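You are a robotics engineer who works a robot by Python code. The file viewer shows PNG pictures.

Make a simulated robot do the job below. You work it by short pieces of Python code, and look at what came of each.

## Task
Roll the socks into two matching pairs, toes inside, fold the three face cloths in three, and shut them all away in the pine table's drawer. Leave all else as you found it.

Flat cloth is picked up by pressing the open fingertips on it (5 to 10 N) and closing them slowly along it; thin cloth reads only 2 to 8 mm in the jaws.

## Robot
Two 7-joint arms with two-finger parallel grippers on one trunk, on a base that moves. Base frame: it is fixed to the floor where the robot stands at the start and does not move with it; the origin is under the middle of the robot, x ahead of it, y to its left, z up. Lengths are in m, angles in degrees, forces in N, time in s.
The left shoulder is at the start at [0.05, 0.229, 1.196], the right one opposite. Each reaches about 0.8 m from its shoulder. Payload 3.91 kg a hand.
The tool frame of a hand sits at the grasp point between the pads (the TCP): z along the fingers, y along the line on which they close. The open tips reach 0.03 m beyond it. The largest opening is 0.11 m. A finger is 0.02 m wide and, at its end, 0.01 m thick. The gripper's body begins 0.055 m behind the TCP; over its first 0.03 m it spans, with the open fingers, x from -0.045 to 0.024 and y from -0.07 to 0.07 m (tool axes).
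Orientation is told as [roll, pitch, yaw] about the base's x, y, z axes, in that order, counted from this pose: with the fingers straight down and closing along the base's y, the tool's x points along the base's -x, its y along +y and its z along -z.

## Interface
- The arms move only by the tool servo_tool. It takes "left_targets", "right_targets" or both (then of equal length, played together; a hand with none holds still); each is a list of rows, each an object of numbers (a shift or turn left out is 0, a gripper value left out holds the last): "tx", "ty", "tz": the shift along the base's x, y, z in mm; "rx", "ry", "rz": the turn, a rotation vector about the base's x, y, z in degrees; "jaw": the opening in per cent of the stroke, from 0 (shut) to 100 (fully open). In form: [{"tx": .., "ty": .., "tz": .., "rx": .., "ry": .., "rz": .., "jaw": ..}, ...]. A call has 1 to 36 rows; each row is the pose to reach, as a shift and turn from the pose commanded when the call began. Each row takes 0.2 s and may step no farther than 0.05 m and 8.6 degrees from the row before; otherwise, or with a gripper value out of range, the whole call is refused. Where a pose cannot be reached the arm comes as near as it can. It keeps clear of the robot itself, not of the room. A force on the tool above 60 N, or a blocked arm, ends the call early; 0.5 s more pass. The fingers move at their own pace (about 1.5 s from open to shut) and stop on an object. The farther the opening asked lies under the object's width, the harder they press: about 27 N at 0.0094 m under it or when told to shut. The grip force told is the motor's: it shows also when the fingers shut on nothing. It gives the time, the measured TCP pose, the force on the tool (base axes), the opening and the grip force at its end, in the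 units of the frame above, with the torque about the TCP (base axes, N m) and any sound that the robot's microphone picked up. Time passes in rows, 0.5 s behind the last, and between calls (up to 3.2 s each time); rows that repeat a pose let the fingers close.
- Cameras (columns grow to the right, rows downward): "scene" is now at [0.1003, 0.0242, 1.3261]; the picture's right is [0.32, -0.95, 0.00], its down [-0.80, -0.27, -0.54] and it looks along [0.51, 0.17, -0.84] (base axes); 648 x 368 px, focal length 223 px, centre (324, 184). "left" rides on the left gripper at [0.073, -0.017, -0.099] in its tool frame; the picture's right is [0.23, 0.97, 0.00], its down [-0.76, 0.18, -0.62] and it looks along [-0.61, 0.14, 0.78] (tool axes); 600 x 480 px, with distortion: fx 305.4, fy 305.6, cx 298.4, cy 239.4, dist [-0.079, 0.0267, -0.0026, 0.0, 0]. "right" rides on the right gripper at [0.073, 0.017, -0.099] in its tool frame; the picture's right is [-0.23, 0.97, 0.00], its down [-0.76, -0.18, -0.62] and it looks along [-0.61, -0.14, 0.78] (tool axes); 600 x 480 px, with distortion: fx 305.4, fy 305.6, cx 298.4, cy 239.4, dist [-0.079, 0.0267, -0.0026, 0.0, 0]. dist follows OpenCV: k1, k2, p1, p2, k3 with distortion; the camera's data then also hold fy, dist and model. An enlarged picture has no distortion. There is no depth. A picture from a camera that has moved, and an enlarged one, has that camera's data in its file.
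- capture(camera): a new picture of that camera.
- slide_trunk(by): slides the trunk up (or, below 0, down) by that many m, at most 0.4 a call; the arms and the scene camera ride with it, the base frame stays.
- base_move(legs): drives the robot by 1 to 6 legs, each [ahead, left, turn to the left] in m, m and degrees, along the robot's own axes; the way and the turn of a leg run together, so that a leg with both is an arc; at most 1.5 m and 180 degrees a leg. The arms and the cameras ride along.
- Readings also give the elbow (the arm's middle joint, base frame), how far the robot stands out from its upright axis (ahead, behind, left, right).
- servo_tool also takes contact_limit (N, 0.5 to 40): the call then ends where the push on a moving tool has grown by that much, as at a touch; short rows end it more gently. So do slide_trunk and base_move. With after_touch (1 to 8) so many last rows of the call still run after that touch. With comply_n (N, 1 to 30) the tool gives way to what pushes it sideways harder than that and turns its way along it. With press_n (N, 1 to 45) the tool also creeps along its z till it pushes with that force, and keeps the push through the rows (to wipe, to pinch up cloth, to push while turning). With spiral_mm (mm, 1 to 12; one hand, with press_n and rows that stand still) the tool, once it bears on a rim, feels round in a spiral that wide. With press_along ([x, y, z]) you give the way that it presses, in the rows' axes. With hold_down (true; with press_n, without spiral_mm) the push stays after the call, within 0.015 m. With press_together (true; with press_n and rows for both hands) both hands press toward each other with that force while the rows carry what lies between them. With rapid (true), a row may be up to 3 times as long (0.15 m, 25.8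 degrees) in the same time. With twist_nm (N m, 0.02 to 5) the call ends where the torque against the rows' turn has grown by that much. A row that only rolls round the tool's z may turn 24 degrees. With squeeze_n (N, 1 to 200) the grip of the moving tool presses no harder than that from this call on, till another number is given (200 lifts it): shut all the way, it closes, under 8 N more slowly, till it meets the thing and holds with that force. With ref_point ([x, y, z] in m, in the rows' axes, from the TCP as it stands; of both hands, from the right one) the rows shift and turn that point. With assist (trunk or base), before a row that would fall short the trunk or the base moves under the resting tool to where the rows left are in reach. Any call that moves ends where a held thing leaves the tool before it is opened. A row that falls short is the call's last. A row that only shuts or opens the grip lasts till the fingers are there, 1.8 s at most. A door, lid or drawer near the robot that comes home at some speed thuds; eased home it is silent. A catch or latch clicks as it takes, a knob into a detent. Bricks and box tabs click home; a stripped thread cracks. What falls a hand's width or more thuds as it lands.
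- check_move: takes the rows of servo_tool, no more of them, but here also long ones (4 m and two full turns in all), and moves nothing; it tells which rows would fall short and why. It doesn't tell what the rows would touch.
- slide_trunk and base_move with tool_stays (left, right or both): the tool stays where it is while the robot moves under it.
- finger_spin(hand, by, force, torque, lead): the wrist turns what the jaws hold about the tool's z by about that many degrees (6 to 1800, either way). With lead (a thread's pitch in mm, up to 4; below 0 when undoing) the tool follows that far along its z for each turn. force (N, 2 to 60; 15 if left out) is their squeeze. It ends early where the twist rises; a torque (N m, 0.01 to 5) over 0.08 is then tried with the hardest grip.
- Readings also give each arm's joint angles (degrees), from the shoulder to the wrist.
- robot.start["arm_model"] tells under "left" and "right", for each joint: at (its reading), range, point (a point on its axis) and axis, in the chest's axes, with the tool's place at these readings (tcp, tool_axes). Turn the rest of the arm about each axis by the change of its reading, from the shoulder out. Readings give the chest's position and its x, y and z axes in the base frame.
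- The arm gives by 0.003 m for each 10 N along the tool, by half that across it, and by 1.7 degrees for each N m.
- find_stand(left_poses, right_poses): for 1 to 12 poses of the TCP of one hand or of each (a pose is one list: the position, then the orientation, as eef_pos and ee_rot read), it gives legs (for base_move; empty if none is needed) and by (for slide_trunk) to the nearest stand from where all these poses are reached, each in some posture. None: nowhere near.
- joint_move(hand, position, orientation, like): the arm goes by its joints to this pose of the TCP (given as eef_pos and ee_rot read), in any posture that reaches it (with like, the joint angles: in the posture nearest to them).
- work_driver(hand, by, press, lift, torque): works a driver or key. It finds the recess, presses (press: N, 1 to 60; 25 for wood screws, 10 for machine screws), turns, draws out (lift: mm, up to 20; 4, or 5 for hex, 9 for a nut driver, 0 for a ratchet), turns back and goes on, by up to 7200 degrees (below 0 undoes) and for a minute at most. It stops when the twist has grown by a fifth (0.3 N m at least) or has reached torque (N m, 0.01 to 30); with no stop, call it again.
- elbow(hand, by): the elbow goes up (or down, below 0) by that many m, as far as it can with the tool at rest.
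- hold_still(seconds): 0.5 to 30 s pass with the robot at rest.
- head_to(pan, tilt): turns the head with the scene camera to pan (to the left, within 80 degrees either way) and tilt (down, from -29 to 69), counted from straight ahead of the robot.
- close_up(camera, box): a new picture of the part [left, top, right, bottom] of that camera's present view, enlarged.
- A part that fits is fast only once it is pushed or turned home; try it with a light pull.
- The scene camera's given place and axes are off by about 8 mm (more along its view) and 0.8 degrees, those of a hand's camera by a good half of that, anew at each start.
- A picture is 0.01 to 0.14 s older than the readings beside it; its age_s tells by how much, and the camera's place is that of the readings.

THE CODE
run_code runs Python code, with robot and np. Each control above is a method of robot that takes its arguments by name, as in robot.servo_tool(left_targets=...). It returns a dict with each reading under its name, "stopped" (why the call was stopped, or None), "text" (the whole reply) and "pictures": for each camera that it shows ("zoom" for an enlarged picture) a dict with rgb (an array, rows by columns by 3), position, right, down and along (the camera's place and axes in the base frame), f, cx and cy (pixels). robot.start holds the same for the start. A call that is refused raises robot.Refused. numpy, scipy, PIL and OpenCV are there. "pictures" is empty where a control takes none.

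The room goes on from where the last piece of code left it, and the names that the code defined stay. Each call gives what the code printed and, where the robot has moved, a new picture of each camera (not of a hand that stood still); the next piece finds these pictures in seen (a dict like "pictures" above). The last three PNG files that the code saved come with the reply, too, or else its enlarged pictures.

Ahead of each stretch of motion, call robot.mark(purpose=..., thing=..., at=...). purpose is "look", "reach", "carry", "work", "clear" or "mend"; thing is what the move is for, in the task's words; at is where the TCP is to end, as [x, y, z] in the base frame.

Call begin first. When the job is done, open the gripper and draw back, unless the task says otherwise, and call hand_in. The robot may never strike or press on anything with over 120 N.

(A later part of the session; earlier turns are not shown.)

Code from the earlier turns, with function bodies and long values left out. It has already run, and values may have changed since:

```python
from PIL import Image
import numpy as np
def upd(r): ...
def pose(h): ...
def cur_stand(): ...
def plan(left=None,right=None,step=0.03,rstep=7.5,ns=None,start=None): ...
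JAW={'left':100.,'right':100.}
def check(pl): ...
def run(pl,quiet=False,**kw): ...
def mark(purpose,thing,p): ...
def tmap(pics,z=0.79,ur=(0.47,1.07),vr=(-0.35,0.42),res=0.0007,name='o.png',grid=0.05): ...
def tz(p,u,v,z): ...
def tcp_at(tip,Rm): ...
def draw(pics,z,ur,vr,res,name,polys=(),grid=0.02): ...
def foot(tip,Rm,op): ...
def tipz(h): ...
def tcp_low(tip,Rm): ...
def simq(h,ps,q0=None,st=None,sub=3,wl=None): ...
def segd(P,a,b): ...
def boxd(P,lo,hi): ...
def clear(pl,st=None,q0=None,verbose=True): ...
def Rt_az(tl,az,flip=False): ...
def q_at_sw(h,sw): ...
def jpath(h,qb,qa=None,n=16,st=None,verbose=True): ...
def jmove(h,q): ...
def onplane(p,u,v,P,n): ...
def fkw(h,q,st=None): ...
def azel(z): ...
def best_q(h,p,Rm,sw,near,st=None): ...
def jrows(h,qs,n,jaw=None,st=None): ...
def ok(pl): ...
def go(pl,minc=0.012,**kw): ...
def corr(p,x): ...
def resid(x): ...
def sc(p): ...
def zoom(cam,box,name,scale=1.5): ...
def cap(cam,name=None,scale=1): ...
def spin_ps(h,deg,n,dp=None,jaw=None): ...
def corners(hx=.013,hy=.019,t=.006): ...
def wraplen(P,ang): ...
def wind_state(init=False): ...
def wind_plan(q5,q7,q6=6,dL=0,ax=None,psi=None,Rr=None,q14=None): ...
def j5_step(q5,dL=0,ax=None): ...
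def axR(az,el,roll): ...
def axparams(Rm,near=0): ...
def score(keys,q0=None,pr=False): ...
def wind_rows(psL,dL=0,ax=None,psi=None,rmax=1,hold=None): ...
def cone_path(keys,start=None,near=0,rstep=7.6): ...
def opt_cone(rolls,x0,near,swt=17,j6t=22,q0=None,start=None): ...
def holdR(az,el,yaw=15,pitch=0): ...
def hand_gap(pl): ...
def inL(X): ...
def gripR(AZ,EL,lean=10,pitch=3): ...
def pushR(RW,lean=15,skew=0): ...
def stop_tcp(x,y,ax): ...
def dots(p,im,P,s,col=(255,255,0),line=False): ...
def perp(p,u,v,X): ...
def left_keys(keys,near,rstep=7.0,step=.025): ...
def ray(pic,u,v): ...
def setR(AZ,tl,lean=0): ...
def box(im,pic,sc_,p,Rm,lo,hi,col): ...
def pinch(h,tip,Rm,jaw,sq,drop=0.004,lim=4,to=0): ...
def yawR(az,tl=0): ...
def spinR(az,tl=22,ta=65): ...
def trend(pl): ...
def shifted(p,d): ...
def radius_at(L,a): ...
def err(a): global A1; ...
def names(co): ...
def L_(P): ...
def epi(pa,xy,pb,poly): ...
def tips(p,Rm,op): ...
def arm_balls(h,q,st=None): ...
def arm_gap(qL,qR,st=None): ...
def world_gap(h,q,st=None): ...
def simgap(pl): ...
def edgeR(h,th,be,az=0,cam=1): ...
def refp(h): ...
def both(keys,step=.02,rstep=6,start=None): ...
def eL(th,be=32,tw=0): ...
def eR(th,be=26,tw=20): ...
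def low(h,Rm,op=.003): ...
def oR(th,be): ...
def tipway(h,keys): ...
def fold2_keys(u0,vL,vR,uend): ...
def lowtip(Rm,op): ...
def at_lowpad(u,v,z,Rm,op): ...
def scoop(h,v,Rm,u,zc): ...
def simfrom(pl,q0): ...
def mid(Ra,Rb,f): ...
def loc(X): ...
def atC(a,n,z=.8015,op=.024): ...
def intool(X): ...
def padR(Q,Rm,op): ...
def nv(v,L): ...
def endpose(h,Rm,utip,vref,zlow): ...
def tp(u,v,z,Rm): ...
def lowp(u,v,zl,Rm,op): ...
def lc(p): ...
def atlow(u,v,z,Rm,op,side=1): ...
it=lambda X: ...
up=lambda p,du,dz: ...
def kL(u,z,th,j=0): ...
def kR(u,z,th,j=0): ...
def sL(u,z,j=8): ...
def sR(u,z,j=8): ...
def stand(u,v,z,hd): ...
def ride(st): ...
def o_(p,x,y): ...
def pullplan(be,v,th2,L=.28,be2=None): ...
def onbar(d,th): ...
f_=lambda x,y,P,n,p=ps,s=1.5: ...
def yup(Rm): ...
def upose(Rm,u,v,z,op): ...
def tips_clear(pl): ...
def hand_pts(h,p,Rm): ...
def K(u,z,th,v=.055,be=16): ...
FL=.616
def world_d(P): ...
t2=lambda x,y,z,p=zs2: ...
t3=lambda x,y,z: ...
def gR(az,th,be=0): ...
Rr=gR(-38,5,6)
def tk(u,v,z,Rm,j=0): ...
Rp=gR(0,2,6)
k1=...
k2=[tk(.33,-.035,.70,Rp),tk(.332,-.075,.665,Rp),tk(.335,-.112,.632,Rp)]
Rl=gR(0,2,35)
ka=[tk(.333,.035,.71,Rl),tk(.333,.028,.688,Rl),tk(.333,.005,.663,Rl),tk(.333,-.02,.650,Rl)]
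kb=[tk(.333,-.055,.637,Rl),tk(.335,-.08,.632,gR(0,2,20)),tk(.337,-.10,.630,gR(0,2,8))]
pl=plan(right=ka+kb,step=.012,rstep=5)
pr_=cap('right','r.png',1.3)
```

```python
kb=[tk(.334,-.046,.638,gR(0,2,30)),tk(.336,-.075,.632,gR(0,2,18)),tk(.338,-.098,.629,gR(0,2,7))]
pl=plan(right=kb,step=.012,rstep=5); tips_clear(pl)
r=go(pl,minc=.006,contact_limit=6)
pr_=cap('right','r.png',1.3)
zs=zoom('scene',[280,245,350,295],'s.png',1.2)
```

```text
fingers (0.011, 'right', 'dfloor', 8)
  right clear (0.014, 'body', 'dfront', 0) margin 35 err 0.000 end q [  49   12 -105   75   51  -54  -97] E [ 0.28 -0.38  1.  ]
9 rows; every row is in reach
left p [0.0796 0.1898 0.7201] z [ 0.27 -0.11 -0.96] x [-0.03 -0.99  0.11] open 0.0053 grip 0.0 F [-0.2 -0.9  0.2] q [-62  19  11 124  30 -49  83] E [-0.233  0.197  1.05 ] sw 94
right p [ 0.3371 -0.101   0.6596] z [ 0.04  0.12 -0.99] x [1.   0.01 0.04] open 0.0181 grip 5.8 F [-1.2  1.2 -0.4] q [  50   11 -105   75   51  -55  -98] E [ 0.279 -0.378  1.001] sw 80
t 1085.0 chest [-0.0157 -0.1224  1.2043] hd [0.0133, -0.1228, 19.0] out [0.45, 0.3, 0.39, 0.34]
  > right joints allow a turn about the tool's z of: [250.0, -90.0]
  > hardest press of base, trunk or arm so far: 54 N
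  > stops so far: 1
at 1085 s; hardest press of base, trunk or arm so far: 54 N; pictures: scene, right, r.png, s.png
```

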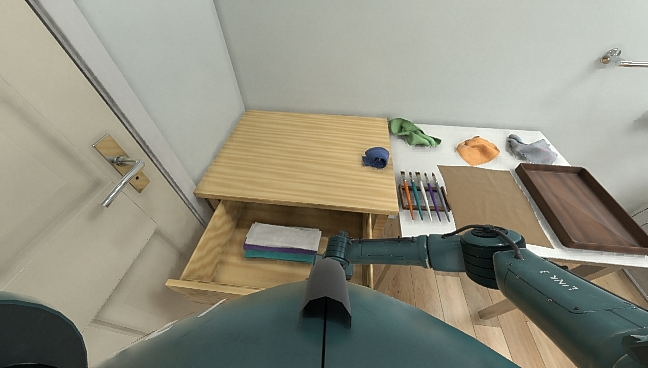

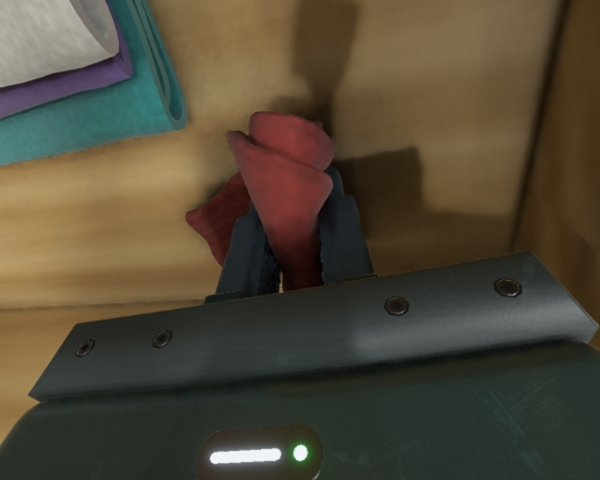

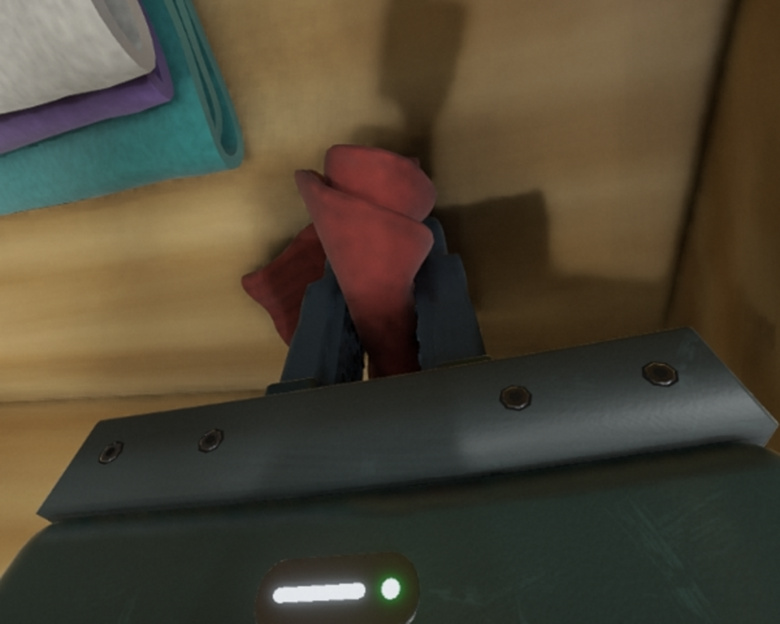

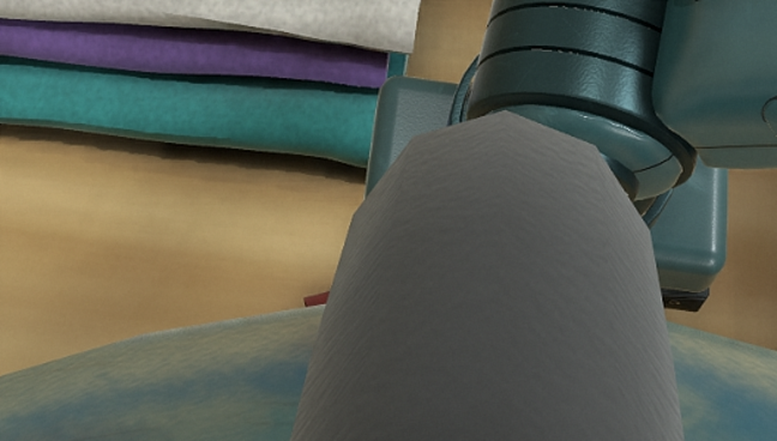

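```python
pR,RR=pose('right'); JAW['right']=17.
mark('clear','red sock roll',pR+np.array([0,0,.2]))
pl=plan(right=[(pR+np.array([0,.002,0]),RR,35),(pR+np.array([0,.005,.002]),RR,62),(pR+np.array([0,.005,.004]),RR,86)],ns=[4,5,4])
tips_clear(pl)
r=go(pl,minc=.006)
pr_=cap('right','r.png',1.3)
```

```text
fingers (0.01, 'right', 'dfloor', 2)
  right clear (0.018, 'body', 'dfront', 11) margin 34 err 0.000 end q [  50   11 -105   75   51  -55  -97] E [ 0.28 -0.37  1.  ]
13 rows; every row is in reach
left p [0.0796 0.1897 0.7201] z [ 0.27 -0.11 -0.96] x [-0.03 -0.99  0.11] open 0.0053 grip 0.0 F [-0.3 -0.8  0.1] q [-62  19  11 125  30 -49  83] E [-0.233  0.197  1.05 ] sw 94
right p [ 0.3364 -0.0958  0.6627] z [ 0.03  0.12 -0.99] x [1.   0.   0.03] open 0.0946 grip 0.1 F [-1.3  0.9 -1. ] q [  50   11 -106   75   52  -55  -96] E [ 0.282 -0.373  1.004] sw 81
t 1088.2 chest [-0.0156 -0.1223  1.204 ] hd [0.0133, -0.1228, 19.0] out [0.45, 0.3, 0.39, 0.34]
  > right joints allow a turn about the tool's z of: [250.0, -90.0]
  > hardest press of base, trunk or arm so far: 54 N
  > stops so far: 1
at 1088 s; hardest press of base, trunk or arm so far: 54 N; pictures: scene, right, r.png
```

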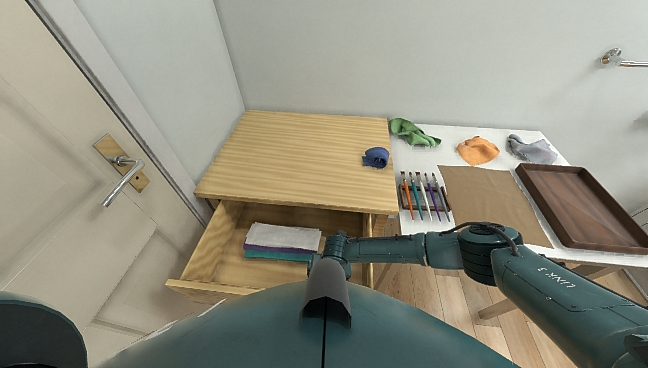

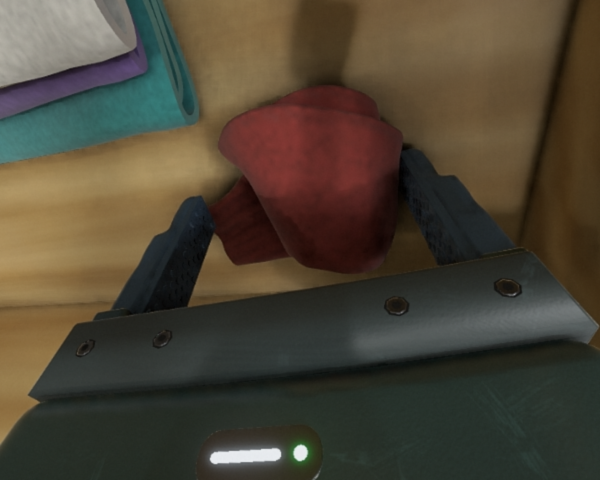

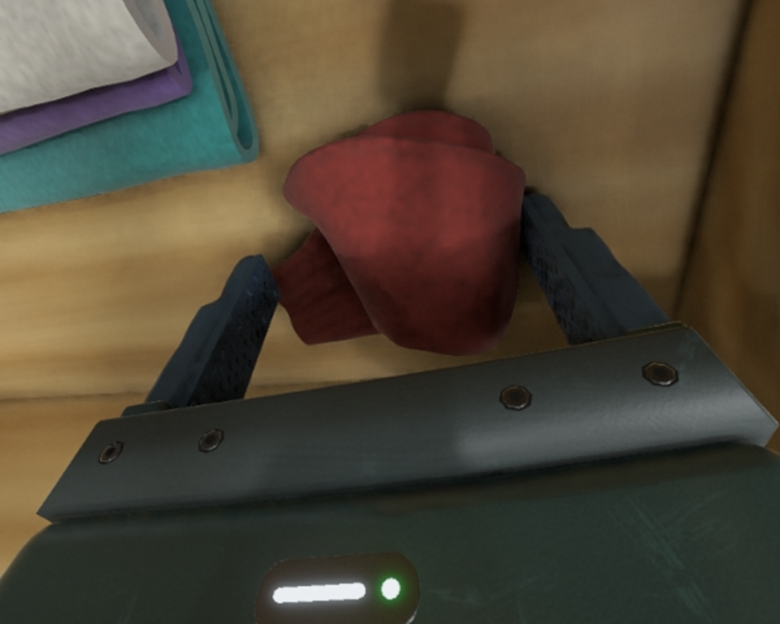

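```python
zr=zoom('right',[340,100,470,260],'r.png',1.3)
im=Image.fromarray(np.clip((zr['rgb']/255.)**.6*255,0,255).astype(np.uint8)).resize((780,622)); im.save('r.png')
pR,RR=pose('right')
for z in (.635,.645,.655):
    print(z,[np.round(RR.T@(tz(pr_,x/1.3,y/1.3,z)-pR),4) for x,y in [(526,178),(521,240),(512,310),(285,190),(345,270)]])
```

```text
0.635 [array([0.0213, 0.0502, 0.0228]), array([-0.0003,  0.0479,  0.0223]), array([-0.0304,  0.0436,  0.0217]), array([ 0.0315, -0.028 ,  0.0323]), array([-0.0029, -0.0166,  0.0298])]
0.645 [array([0.0255, 0.0477, 0.0131]), array([0.0056, 0.0456, 0.0127]), array([-0.0221,  0.0416,  0.0122]), array([ 0.0348, -0.0243,  0.0219]), array([ 0.0032, -0.0139,  0.0196])]
0.655 [array([0.0296, 0.0452, 0.0035]), array([0.0115, 0.0432, 0.0031]), array([-0.0139,  0.0396,  0.0026]), array([ 0.0382, -0.0207,  0.0115]), array([ 0.0093, -0.0111,  0.0094])]
at 1089 s; hardest press of base, trunk or arm so far: 54 N; pictures: r.png
```

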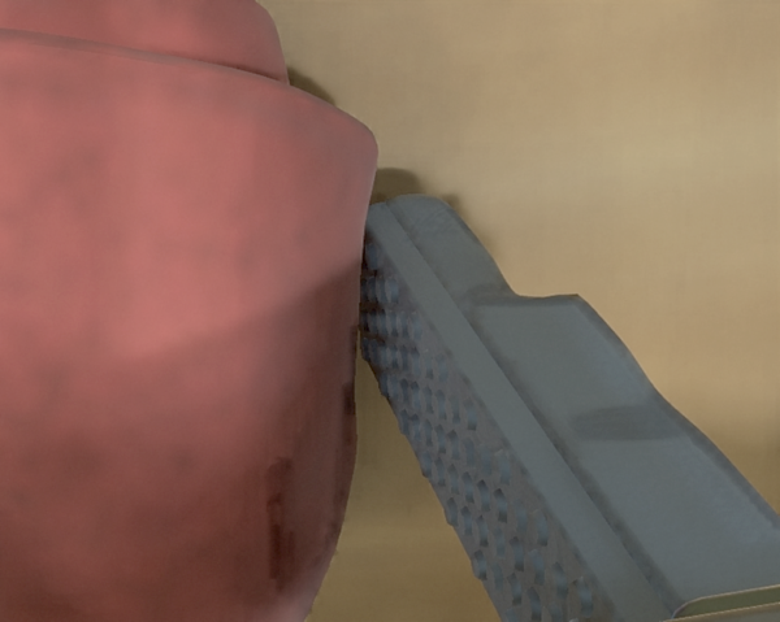

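```python
pl=plan(right=[(pR+np.array([0,.011,.012]),RR,86),(pR+np.array([0,.008,.035]),RR,98),(pR+np.array([0,.005,.10]),RR,98)],ns=[3,3,3])
r=go(pl,minc=.006)
pr_=cap('right','r.png',1.3)
```

```text
right clear (0.018, 'body', 'dfront', 0) margin 33 err 0.000 end q [  59   15 -102   94   56  -67  -90] E [ 0.31 -0.4   1.05]
9 rows; every row is in reach
left p [0.0796 0.1897 0.72  ] z [ 0.27 -0.11 -0.96] x [-0.03 -0.99  0.11] open 0.0053 grip 0.0 F [-0.4 -0.8  0.2] q [-62  19  11 125  30 -49  83] E [-0.233  0.197  1.05 ] sw 94
right p [ 0.3363 -0.0916  0.7633] z [ 0.04  0.12 -0.99] x [1.   0.01 0.04] open 0.1077 grip 0.1 F [-1.3  1.  -0.6] q [  59   16 -102   94   56  -67  -90] E [ 0.309 -0.398  1.045] sw 80
t 1090.8 chest [-0.0157 -0.1224  1.204 ] hd [0.0133, -0.1228, 19.0] out [0.45, 0.3, 0.39, 0.35]
  > right joints allow a turn about the tool's z of: [270.0, -100.0]
  > hardest press of base, trunk or arm so far: 54 N
  > stops so far: 1
at 1091 s; hardest press of base, trunk or arm so far: 54 N; pictures: scene, right, r.png
```

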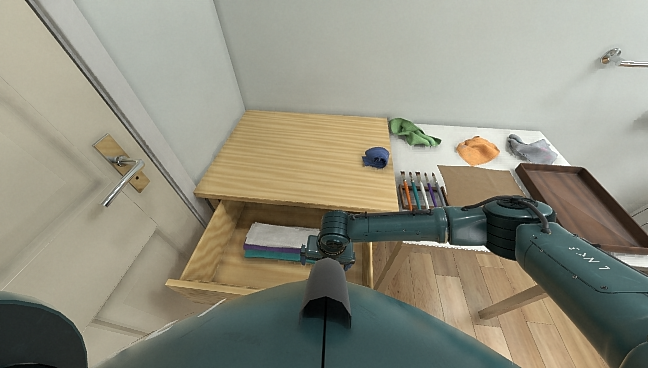

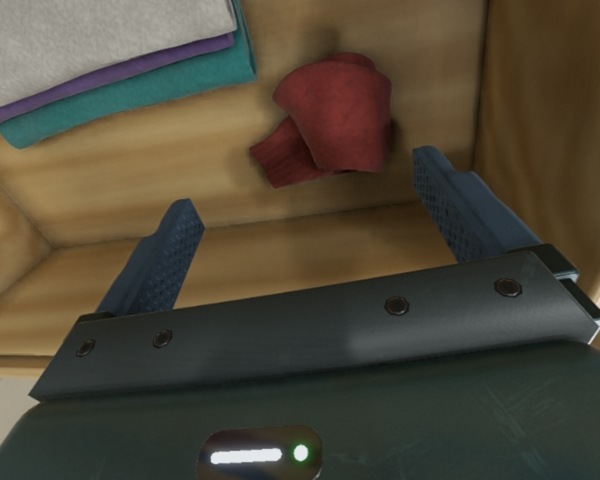

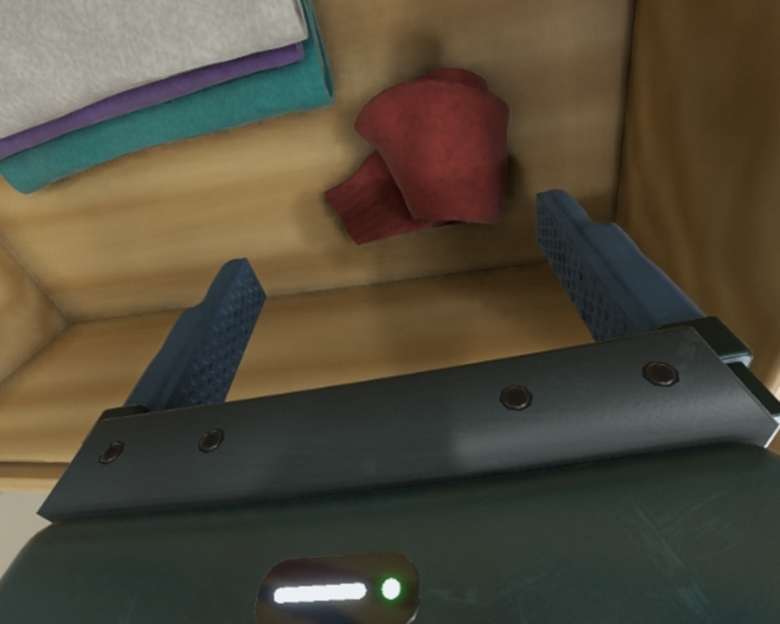

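```python
zr=zoom('right',[235,40,415,200],'r.png',1.3)
Image.fromarray(np.clip((zr['rgb']/255.)**.65*255,0,255).astype(np.uint8)).resize((780,622)).save('r.png')
print('red',[np.round(tz(pr_,x/1.3,y/1.3,z),3) for x,y,z in [(325,193,.622),(358,244,.622),(357,125,.65),(400,195,.645),(508,115,.645),(498,215,.645),(455,69,.64)]])
pR,RR=pose('right')
for th in (12,20,28,35):
    Rb=gR(3,th,6)
    pl=plan(right=[tk(.36,-.10,.87,gR(0,8,6),98),tk(.55,-.2,.90,Rb,98),tk(.685,-.24,.885,Rb,98),tk(.70,-.24,.813,Rb,90)])
    print('--',th); clear(pl); check(pl)
```

```text
red [array([ 0.327, -0.031,  0.622]), array([ 0.288, -0.043,  0.622]), array([ 0.368, -0.069,  0.65 ]), array([ 0.326, -0.082,  0.645]), array([ 0.358, -0.144,  0.645]), array([ 0.305, -0.136,  0.645]), array([ 0.382, -0.121,  0.64 ])]
-- 12
  right clear (0.072, 'body', 'dfront', 0) margin 6 err 0.041 end q [  73    5  -82   18   81  -62 -166] E [ 0.34 -0.34  1.11]
21 rows; right hand would fall short: row 19, 20, 21 (row 19: joint 7 at its end (1 is at the shoulder); short by 0.017 m and 0.0 degrees; no clear posture reaches the last pose from here; it does with the base 0.1 m ahead and 0.0 to the left; with assist the robot looks for a place from which the rows are in reach)
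-- 20
  right clear (0.07, 'body', 'white', 20) margin 4 err 0.004 end q [  73    3  -92   16   90  -52 -168] E [ 0.34 -0.33  1.11]
21 rows; right hand would fall short: row 21 (row 21: joint 7 at its end (1 is at the shoulder); short by 0.006 m and 0.0 degrees; the last pose is in reach with the trunk moved by -0.05 m; with assist the robot looks for a place from which the rows are in reach)
-- 28
  right clear (0.06, 'body', 'white', 19) margin 20 err 0.001 end q [  70   13  -89   37   73  -45 -152] E [ 0.34 -0.38  1.1 ]
20 rows; every row is in reach
-- 35
  right clear (0.05, 'body', 'white', 19) margin 33 err 0.001 end q [  70   18  -95   47   63  -37 -138] E [ 0.33 -0.41  1.1 ]
20 rows; every row is in reach
at 1091 s; hardest press of base, trunk or arm so far: 54 N; pictures: scene, r.png
```

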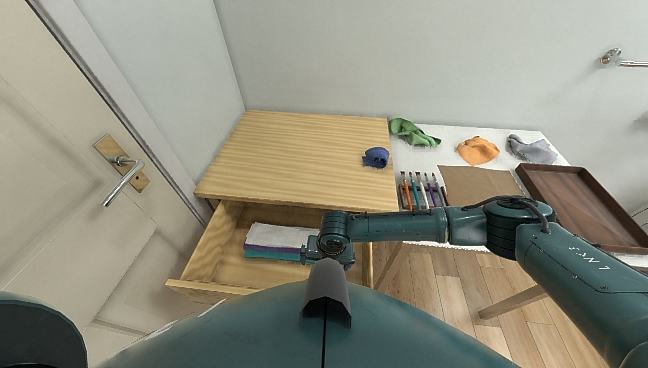

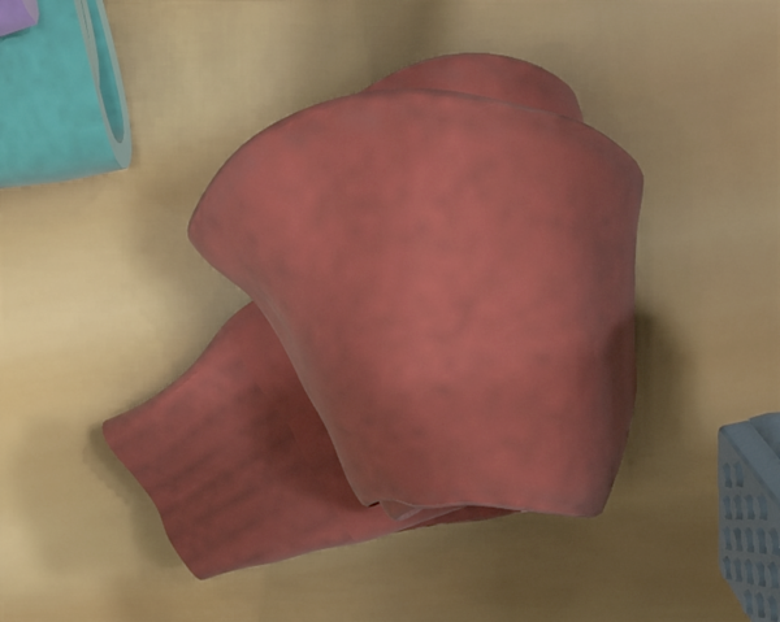

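```python
c,Rc=cur_stand()
for dz in (-.04,-.07):
  st=(c+np.array([0,0,dz]),Rc)
  for th,az in ((20,8),(23,8),(20,2)):
    Rb=gR(az,th,6); Rl=gR(0,4,35)
    s0={'right':(np.array([.36,-.10,.90+dz]),gR(0,8,6))}
    pl0=plan(right=[(np.array([.36,-.10,.90]),gR(0,8,6),98)])
    w,o=clear(pl0,verbose=False); q0={'right':o['right'][-1][0]}
    pl=plan(right=[tk(.55,-.2,.90,Rb,98),tk(.68,-.24,.885,Rb,98),tk(.702,-.242,.813,Rb,90)],start=s0)
    print('--',dz,th,az); w,o=clear(pl,st,q0)
    pl2=plan(right=[tk(.68,-.23,.90,Rb),tk(.43,-.05,.90,gR(0,10,15)),tk(.338,.08,.80,gR(0,4,28)),tk(.335,.15,.705,Rl),tk(.335,.12,.663,Rl),tk(.335,.06,.637,Rl),tk(.335,.03,.629,gR(0,4,8))],start={'right':pl['right'][-1][:2]})
    clear(pl2,st,{'right':o['right'][-1][0]})
```

```text
-- -0.04 20 8
  right clear (0.07, 'body', 'white', 15) margin 2 err 0.002 end q [  77    8  -92   25   90  -56 -170] E [ 0.35 -0.36  1.09]
  right clear (0.01, 'body', 'dfront', 34) margin 7 err 0.001 end q [  57  -10 -113   62   61  -54  -90] E [ 0.29 -0.26  0.99]
-- -0.04 23 8
  right clear (0.066, 'body', 'white', 15) margin 7 err 0.001 end q [  74   12  -85   33   80  -54 -165] E [ 0.34 -0.38  1.08]
  right clear (0.01, 'body', 'dfront', 34) margin 12 err 0.001 end q [  52   -8 -105   62   55  -59  -94] E [ 0.28 -0.27  0.97]
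-- -0.04 20 2
  right clear (0.07, 'body', 'white', 15) margin 10 err 0.001 end q [  75    8  -84   25   79  -57 -162] E [ 0.35 -0.35  1.08]
  right clear (0.01, 'body', 'dfront', 34) margin 13 err 0.001 end q [  52   -8 -104   62   54  -59  -94] E [ 0.28 -0.27  0.97]
-- -0.07 20 8
  right clear (0.07, 'body', 'white', 15) margin 5 err 0.001 end q [  77   11  -83   30   81  -60 -167] E [ 0.35 -0.37  1.07]
  right clear (0.01, 'body', 'dfront', 34) margin 9 err 0.001 end q [  55   -7 -104   68   56  -62  -91] E [ 0.29 -0.28  0.96]
-- -0.07 23 8
  right clear (0.066, 'body', 'white', 15) margin 10 err 0.001 end q [  77   15  -85   38   79  -57 -162] E [ 0.35 -0.39  1.07]
  right clear (0.01, 'body', 'dfront', 34) margin 14 err 0.001 end q [  56   -7 -104   68   56  -62  -91] E [ 0.29 -0.28  0.96]
-- -0.07 20 2
  right clear (0.07, 'body', 'white', 15) margin 14 err 0.001 end q [  77   11  -84   32   78  -60 -158] E [ 0.35 -0.37  1.07]
  right clear (0.01, 'body', 'dfront', 34) margin 14 err 0.001 end q [  55   -7 -104   68   55  -62  -91] E [ 0.29 -0.28  0.96]
at 1091 s; hardest press of base, trunk or arm so far: 54 N; pictures: none, as the robot has not moved
```

```python
Rb=gR(5,21,6)
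mark('reach','blue sock roll',tcp_at((.705,-.242,.813),Rb))
r=go(plan(right=[tk(.375,-.11,.86,gR(0,8,6),98),tk(.50,-.17,.935,gR(2,16,6),98),tk(.62,-.225,.96,Rb,98)]),quiet=True)
r=upd(robot.slide_trunk(by=-0.06))
pl=plan(right=[tk(.682,-.24,.882,Rb,98)])
r=go(pl)
pr_=cap('right','r.png',1.3)
im=tmap([pr_],z=.83,ur=(.63,.79),vr=(-.32,-.14),res=.00025,name='o.png',grid=.02)
```

```text
right clear (0.069, 'body', 'dright', 0) margin 35 err 0.001 end q [  83   30  -87   76   74  -70 -135] E [ 0.33 -0.47  1.17]
16 rows; every row is in reach
  right clear (0.138, 'body', 'white', 2) margin 21 err 0.000 end q [  82   20  -85   51   78  -66 -151] E [ 0.35 -0.42  1.11]
3 rows; every row is in reach
left p [0.0798 0.1901 0.6603] z [ 0.27 -0.11 -0.96] x [-0.03 -0.99  0.11] open 0.0053 grip 0.0 F [-0.1 -1.1  0.1] q [-62  18  12 124  30 -49  82] E [-0.233  0.195  0.989] sw 94
right p [ 0.6714 -0.2436  0.9092] z [ 0.34  0.14 -0.93] x [0.93 0.08 0.36] open 0.1077 grip 0.0 F [-1.6  1.1 -0.9] q [  82   20  -85   51   78  -66 -151] E [ 0.346 -0.42   1.104] sw 84
t 1097.1 chest [-0.0157 -0.1223  1.1448] hd [0.0132, -0.1228, 19.0] out [0.74, 0.3, 0.39, 0.38]
  > right joints allow a turn about the tool's z of: [330.0, -20.0]
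  > hardest press of base, trunk or arm so far: 54 N
  > stops so far: 1
at 1097 s; hardest press of base, trunk or arm so far: 54 N; pictures: scene, right, left, r.png, o.png
```

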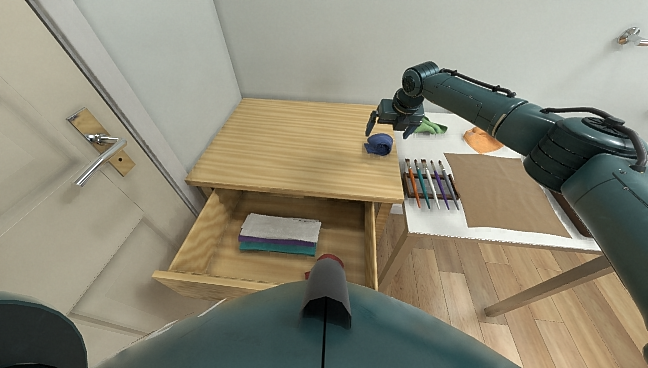

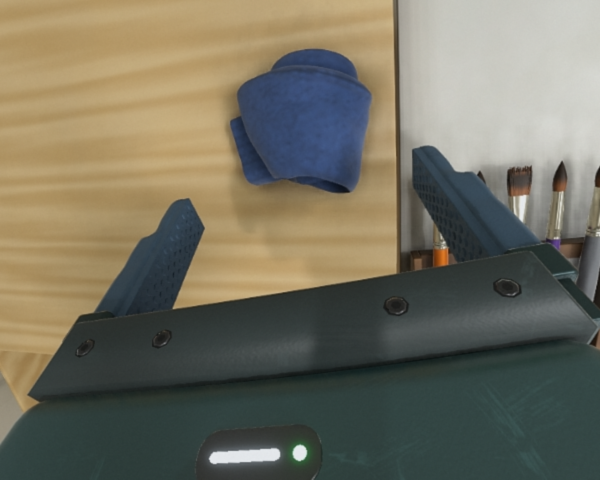

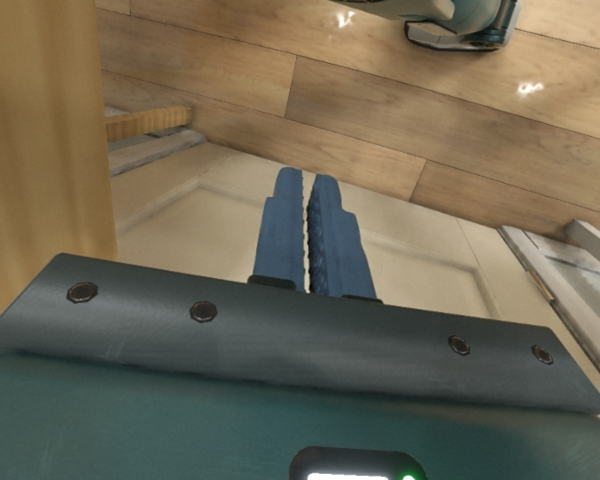

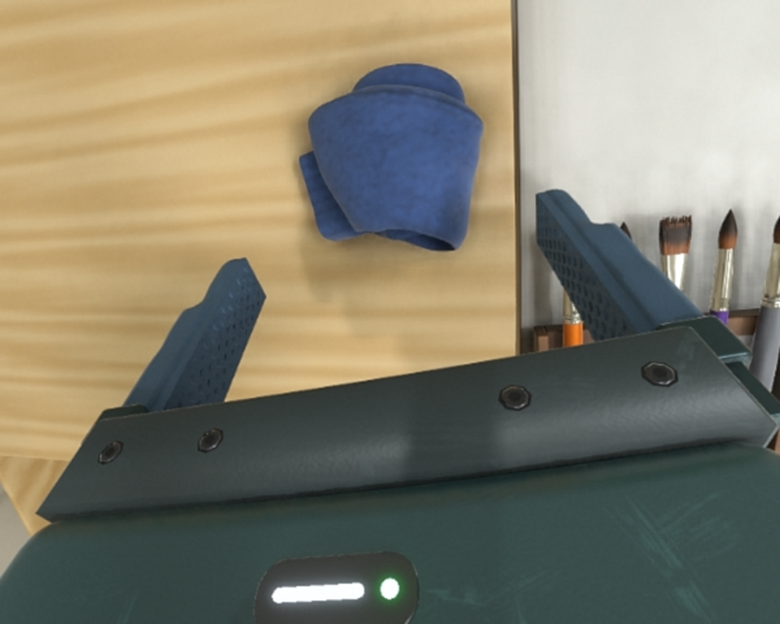

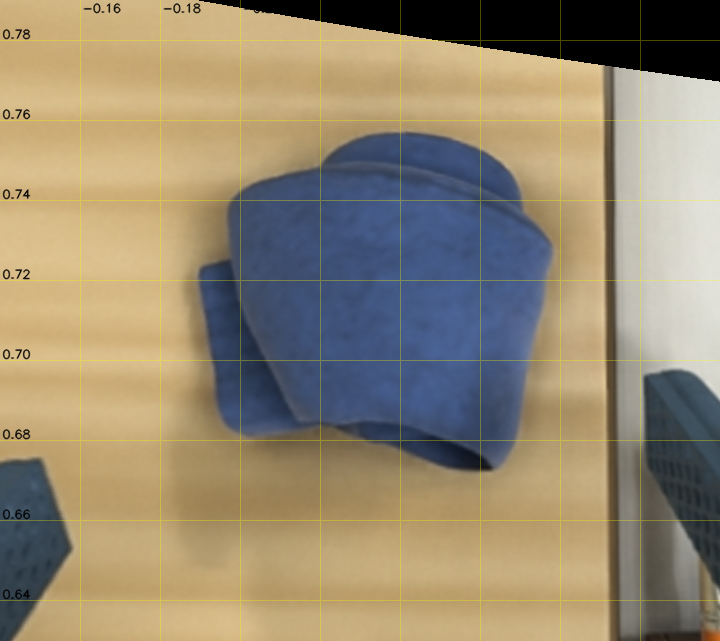

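```python
Rb=gR(4,22,6)
pl=plan(right=[tk(.704,-.2385,.858,Rb,94),tk(.719,-.2385,.816,Rb,88)],step=.018)
tips_clear(pl)
r=go(pl,quiet=True)
if r is not None:
    p0=cap('right','r0.png',1.3)
    pR,RR=pose('right')
    r=run(plan(right=[(pR,RR,0),(None,None,0)],ns=[8,6]),squeeze_n=8)
    pr_=cap('right','r.png',1.3)
    ps=zoom('scene',[350,115,420,165],'s.png',1.3)
```

```text
fingers (0.006, 'right', 'top', 4)
  right clear (0.071, 'body', 'white', 4) margin 2 err 0.001 end q [  77    3  -84   16   83  -57 -170] E [ 0.35 -0.33  1.08]
5 rows; every row is in reach
left p [0.0798 0.1901 0.6602] z [ 0.27 -0.11 -0.96] x [-0.03 -0.99  0.11] open 0.0053 grip 0.1 F [-0.1 -1.   0.1] q [-62  18  12 124  30 -49  82] E [-0.233  0.195  0.989] sw 94
right p [ 0.7082 -0.2427  0.8435] z [ 0.37  0.13 -0.92] x [0.92 0.07 0.38] open 0.0184 grip 5.7 F [-1.3  1.  -0.1] q [  77    3  -80   16   80  -56 -170] E [ 0.35  -0.33   1.076] sw 79
t 1107.1 chest [-0.0157 -0.1222  1.1448] hd [0.0133, -0.1228, 19.0] out [0.77, 0.3, 0.39, 0.3]
  > left_mean force: [0.15, -1.04, 0.12]
  > right_mean force: [-1.68, 0.82, -0.36]
  > right joints allow a turn about the tool's z of: [350.0, 0.0]
  > hardest press of base, trunk or arm so far: 54 N
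  > stops so far: 1
at 1107 s; hardest press of base, trunk or arm so far: 54 N; pictures: scene, right, r0.png, r.png, s.png
```

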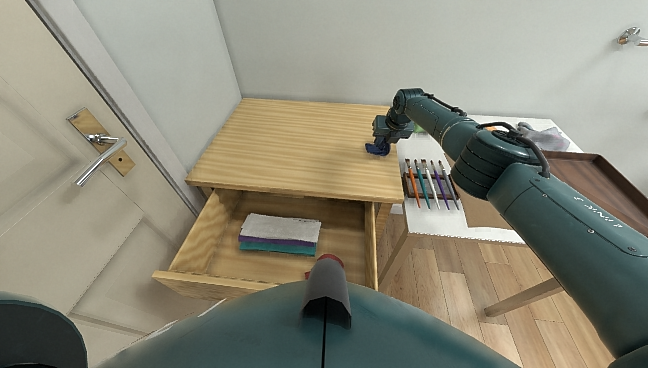

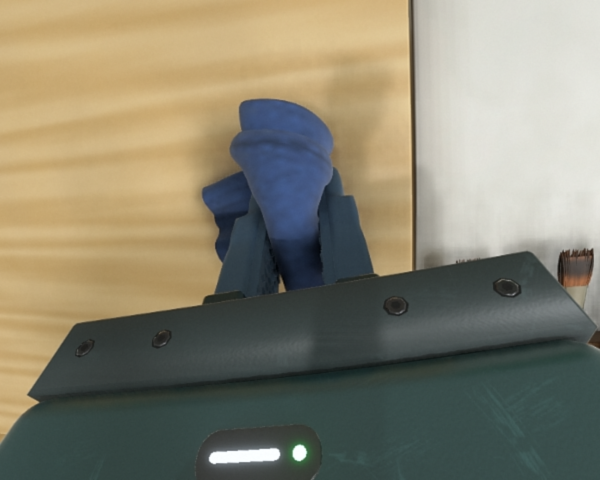

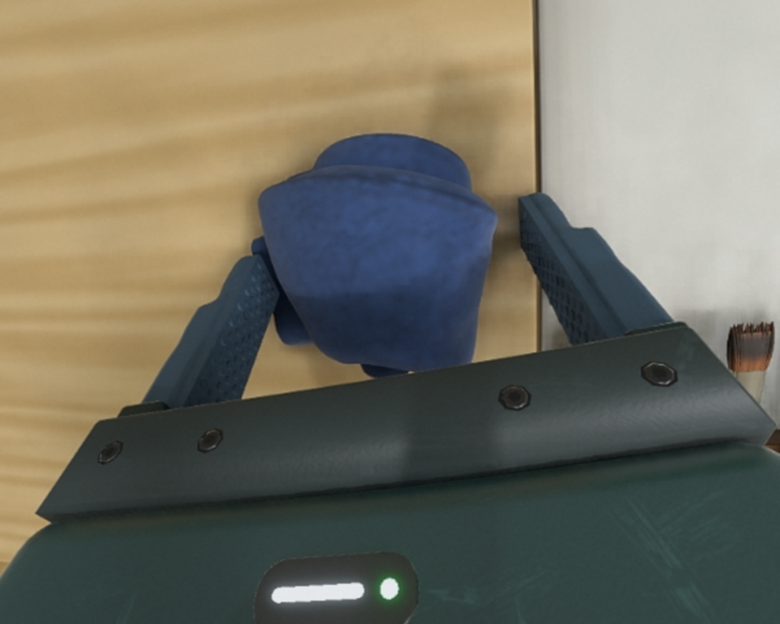

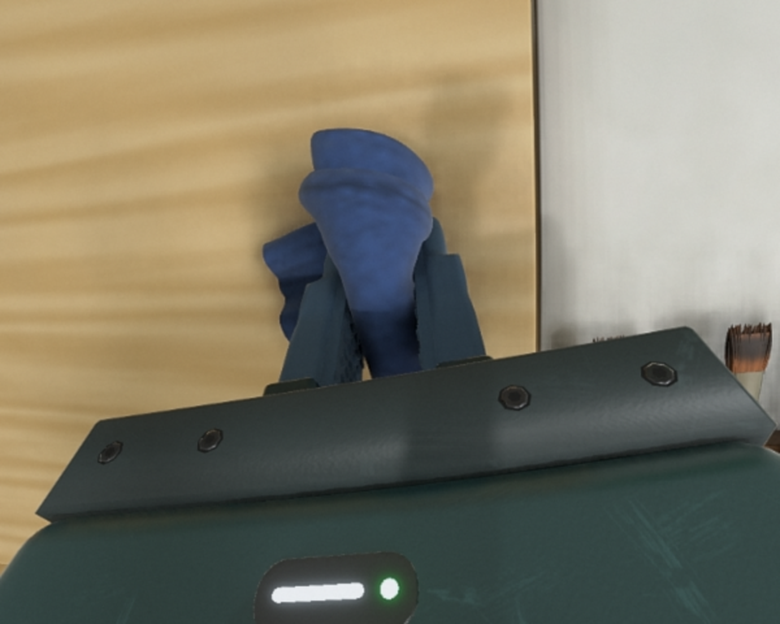

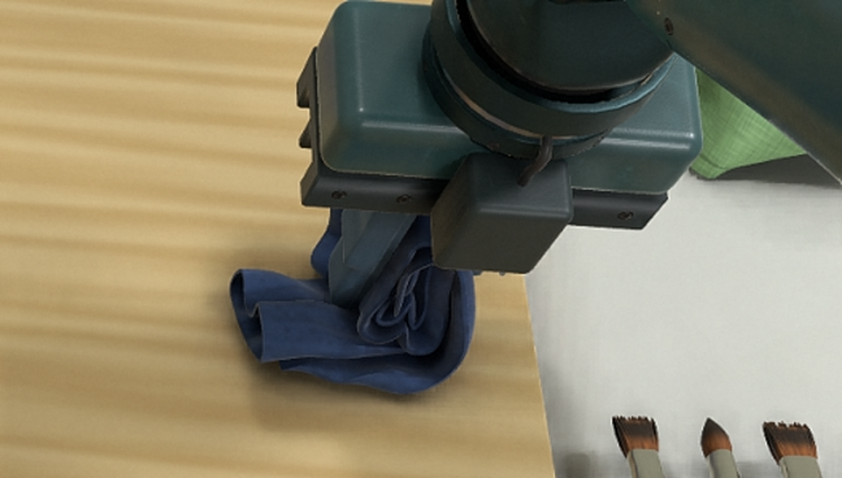

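```python
Rl=gR(0,3,35)
k1=[tk(.70,-.235,.875,Rb),tk(.66,-.21,.91,gR(3,20,8)),tk(.46,-.02,.905,gR(0,10,18)),tk(.36,.11,.83,gR(0,4,30)),tk(.333,.165,.725,Rl)]
ka=[tk(.332,.162,.690,Rl),tk(.332,.14,.664,Rl),tk(.332,.115,.651,Rl)]
kb=[tk(.332,.089,.640,gR(0,3,30)),tk(.332,.06,.634,gR(0,4,18)),tk(.333,.037,.631,gR(0,6,7))]
pl=plan(right=k1+ka+kb,step=.03); simgap(pl); tips_clear(pl); check(pl)
```

```text
right clear (0.003, 'body', 'dfront', 34) margin 10 err 0.001 end q [  54   -9 -104   66   52  -63  -90] E [ 0.28 -0.27  0.96]
  arm gap 0.151 at 26
  fingers (0.013, 'right', 'dfloor', 34)
35 rows; every row is in reach
at 1107 s; hardest press of base, trunk or arm so far: 54 N; pictures: scene
```

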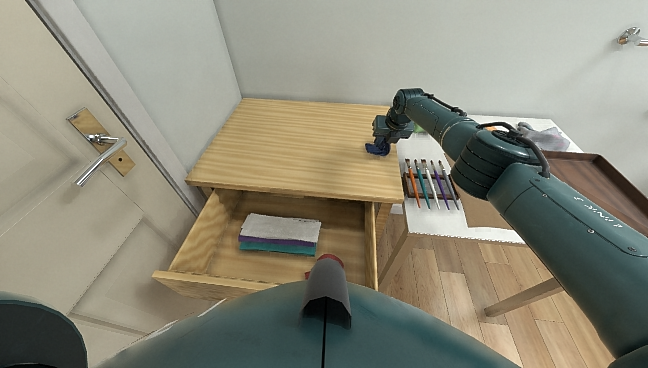

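```python
kb=[tk(.332,.089,.640,gR(0,3,30)),tk(.333,.06,.634,gR(0,3,18)),tk(.334,.037,.631,gR(0,3,7))]
mark('carry','blue sock roll',kb[-1][0])
r=go(plan(right=k1,step=.028),minc=.008)
pr_=cap('right','r.png',1.3)
zs=zoom('scene',[215,225,335,300],'s.png',1.4)
```

```text
right clear (0.03, 'body', 'dfront', 27) margin 10 err 0.001 end q [ 54 -12 -94  66  57 -45 -95] E [ 0.29 -0.25  0.97]
28 rows; every row is in reach
left p [0.0798 0.1902 0.6602] z [ 0.27 -0.11 -0.96] x [-0.03 -0.99  0.11] open 0.0053 grip 0.1 F [-0.2 -0.9  0. ] q [-62  18  12 124  30 -49  82] E [-0.233  0.195  0.989] sw 93
right p [0.3304 0.1479 0.7489] z [ 0.04  0.57 -0.82] x [1.   0.   0.05] open 0.0174 grip 6.4 F [-1.1  1.1 -0.9] q [ 56 -12 -96  66  58 -44 -94] E [ 0.288 -0.251  0.973] sw 69
t 1113.3 chest [-0.0156 -0.1221  1.1444] hd [0.0133, -0.1228, 19.0] out [0.45, 0.3, 0.39, 0.3]
  > right joints allow a turn about the tool's z of: [150.0, -90.0]
  > hardest press of base, trunk or arm so far: 54 N
  > stops so far: 1
at 1114 s; hardest press of base, trunk or arm so far: 54 N; pictures: scene, right, r.png, s.png
```

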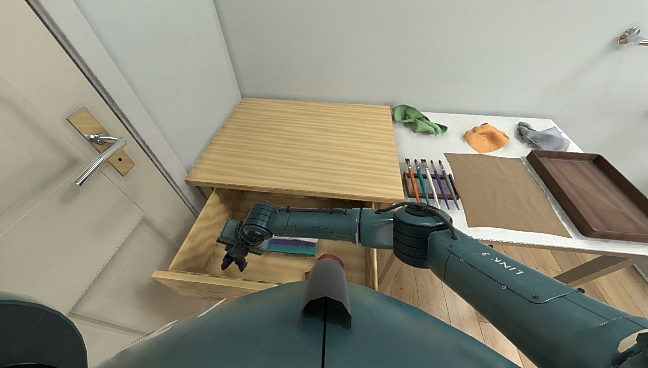

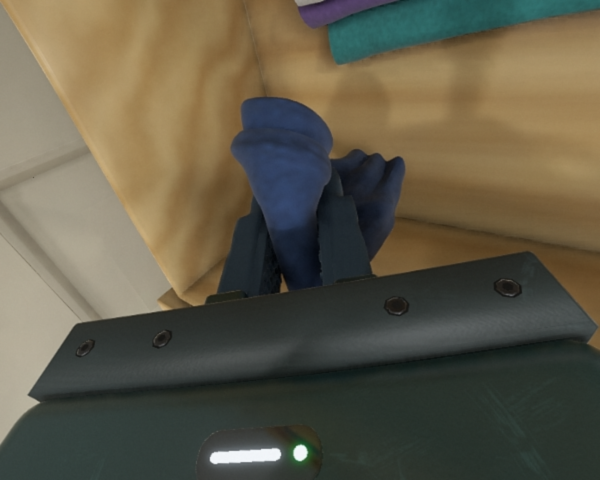

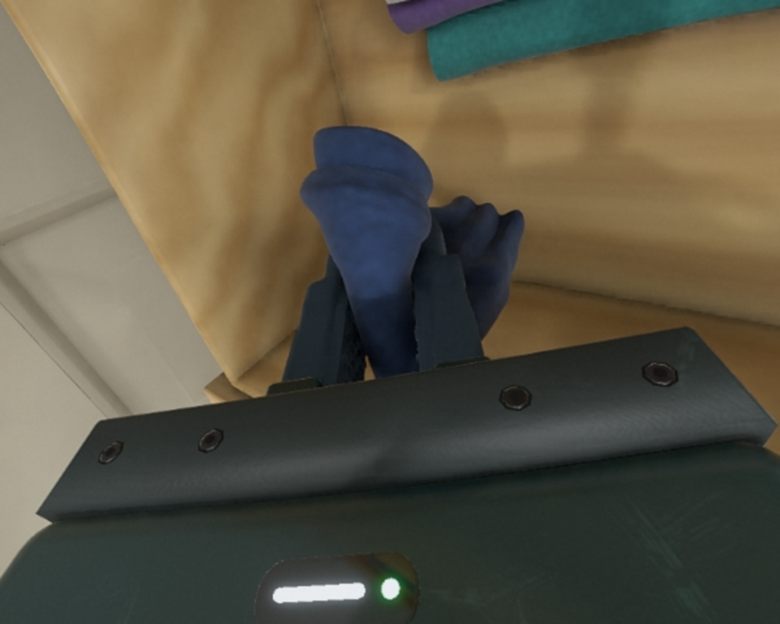

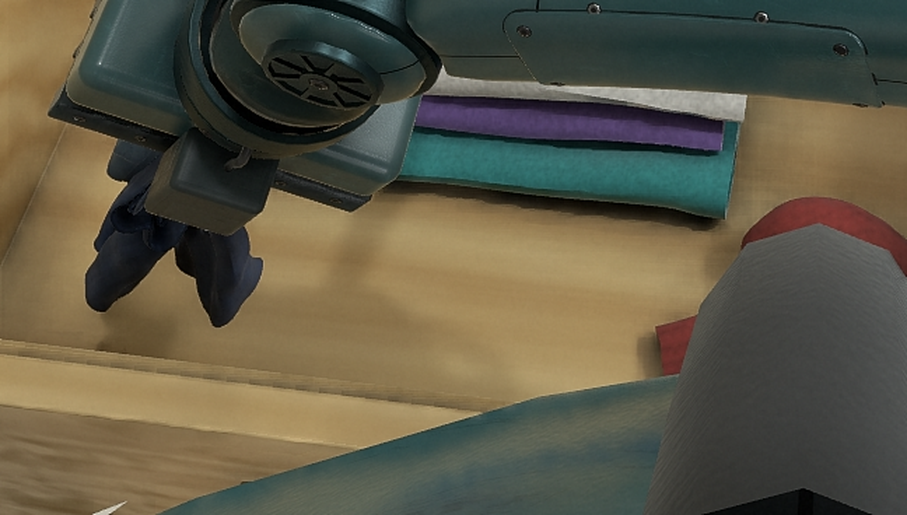

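```python
zr=zoom('right',[310,120,430,280],'r.png',1.3)
Image.fromarray(np.clip((zr['rgb']/255.)**.55*255,0,255).astype(np.uint8)).resize((780,622)).save('r.png')
zs2=zoom('scene',[218,246,258,276],'s.png',1.2)
Image.fromarray(np.clip((zs2['rgb']/255.)**.55*255,0,255).astype(np.uint8)).resize((907,515)).save('s.png')
poly=[(262/1.4,262/1.4),(218/1.4,326/1.4)]
for xy in [(521,212),(490,205),(465,198),(505,295)]:
    print(xy,epi(pr_,(xy[0]/1.3,xy[1]/1.3),zs,poly))
print(refp('right'))
```

```text
(521, 212) (array([0.3168, 0.1416, 0.6503]), np.float64(0.0))
(490, 205) (array([0.3036, 0.1681, 0.6162]), np.float64(0.0045))
(465, 198) (array([0.3064, 0.1762, 0.6155]), np.float64(0.0119))
(505, 295) (array([0.2845, 0.1404, 0.6742]), np.float64(0.0004))
[0.3317 0.1651 0.7244]
at 1114 s; hardest press of base, trunk or arm so far: 54 N; pictures: r.png, s.png
```

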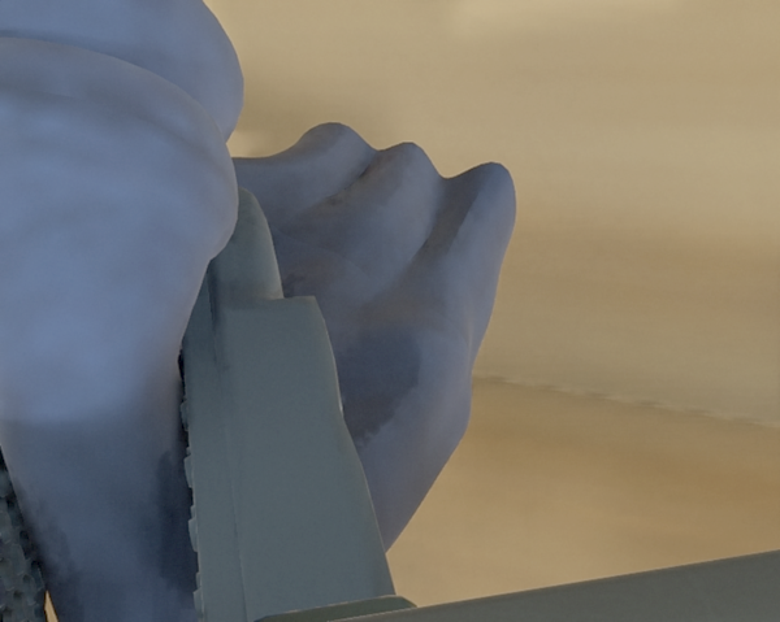

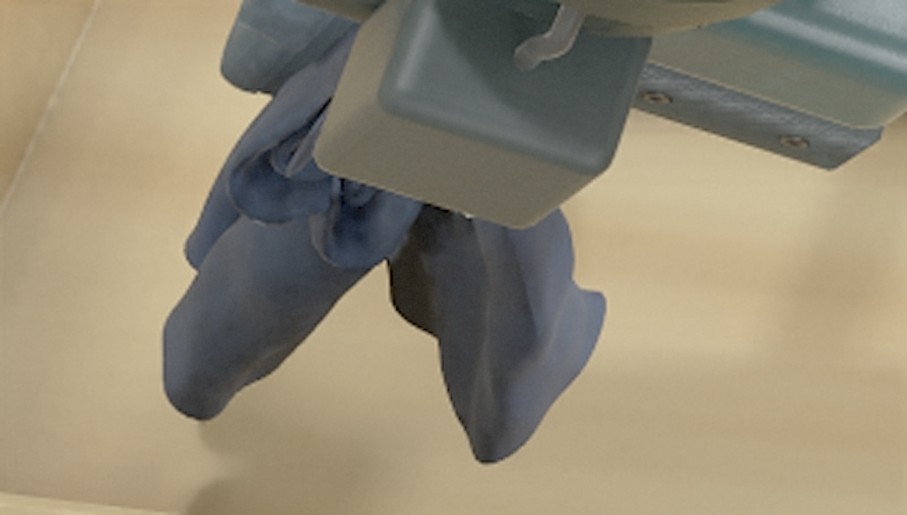

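```python
ka=[tk(.334,.172,.702,gR(0,3,50)),tk(.334,.165,.681,gR(0,3,50)),tk(.334,.135,.670,gR(0,3,47)),tk(.334,.110,.654,gR(0,3,38))]
pl=plan(right=ka,step=.012,rstep=5); tips_clear(pl)
r=go(pl,minc=.008)
pr_=cap('right','r.png',1.3)
zs2=zoom('scene',[222,245,292,290],'s.png',1.2)
Image.fromarray(np.clip((zs2['rgb']/255.)**.6*255,0,255).astype(np.uint8)).resize((907,515)).save('s.png')
```

```text
fingers (0.031, 'right', 'dfloor', 10)
  right clear (0.013, 'body', 'dfront', 10) margin 13 err 0.001 end q [  49   -3  -99   67   56  -33 -101] E [ 0.27 -0.3   0.94]
11 rows; every row is in reach
left p [0.0798 0.1902 0.6601] z [ 0.27 -0.11 -0.96] x [-0.03 -0.99  0.11] open 0.0053 grip 0.0 F [-0.1 -0.7  0. ] q [-62  18  12 124  30 -49  82] E [-0.233  0.195  0.989] sw 93
right p [0.3346 0.0912 0.6782] z [ 0.04  0.62 -0.79] x [1.   0.   0.05] open 0.0173 grip 5.8 F [-1.5  1.6 -0.9] q [  49   -3  -98   67   57  -33 -102] E [ 0.275 -0.301  0.939] sw 69
t 1117.0 chest [-0.0155 -0.1222  1.1443] hd [0.0133, -0.1228, 19.0] out [0.45, 0.3, 0.39, 0.3]
  > right joints allow a turn about the tool's z of: [130.0, -170.0]
  > hardest press of base, trunk or arm so far: 54 N
  > stops so far: 1
at 1117 s; hardest press of base, trunk or arm so far: 54 N; pictures: scene, right, r.png, s.png
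```

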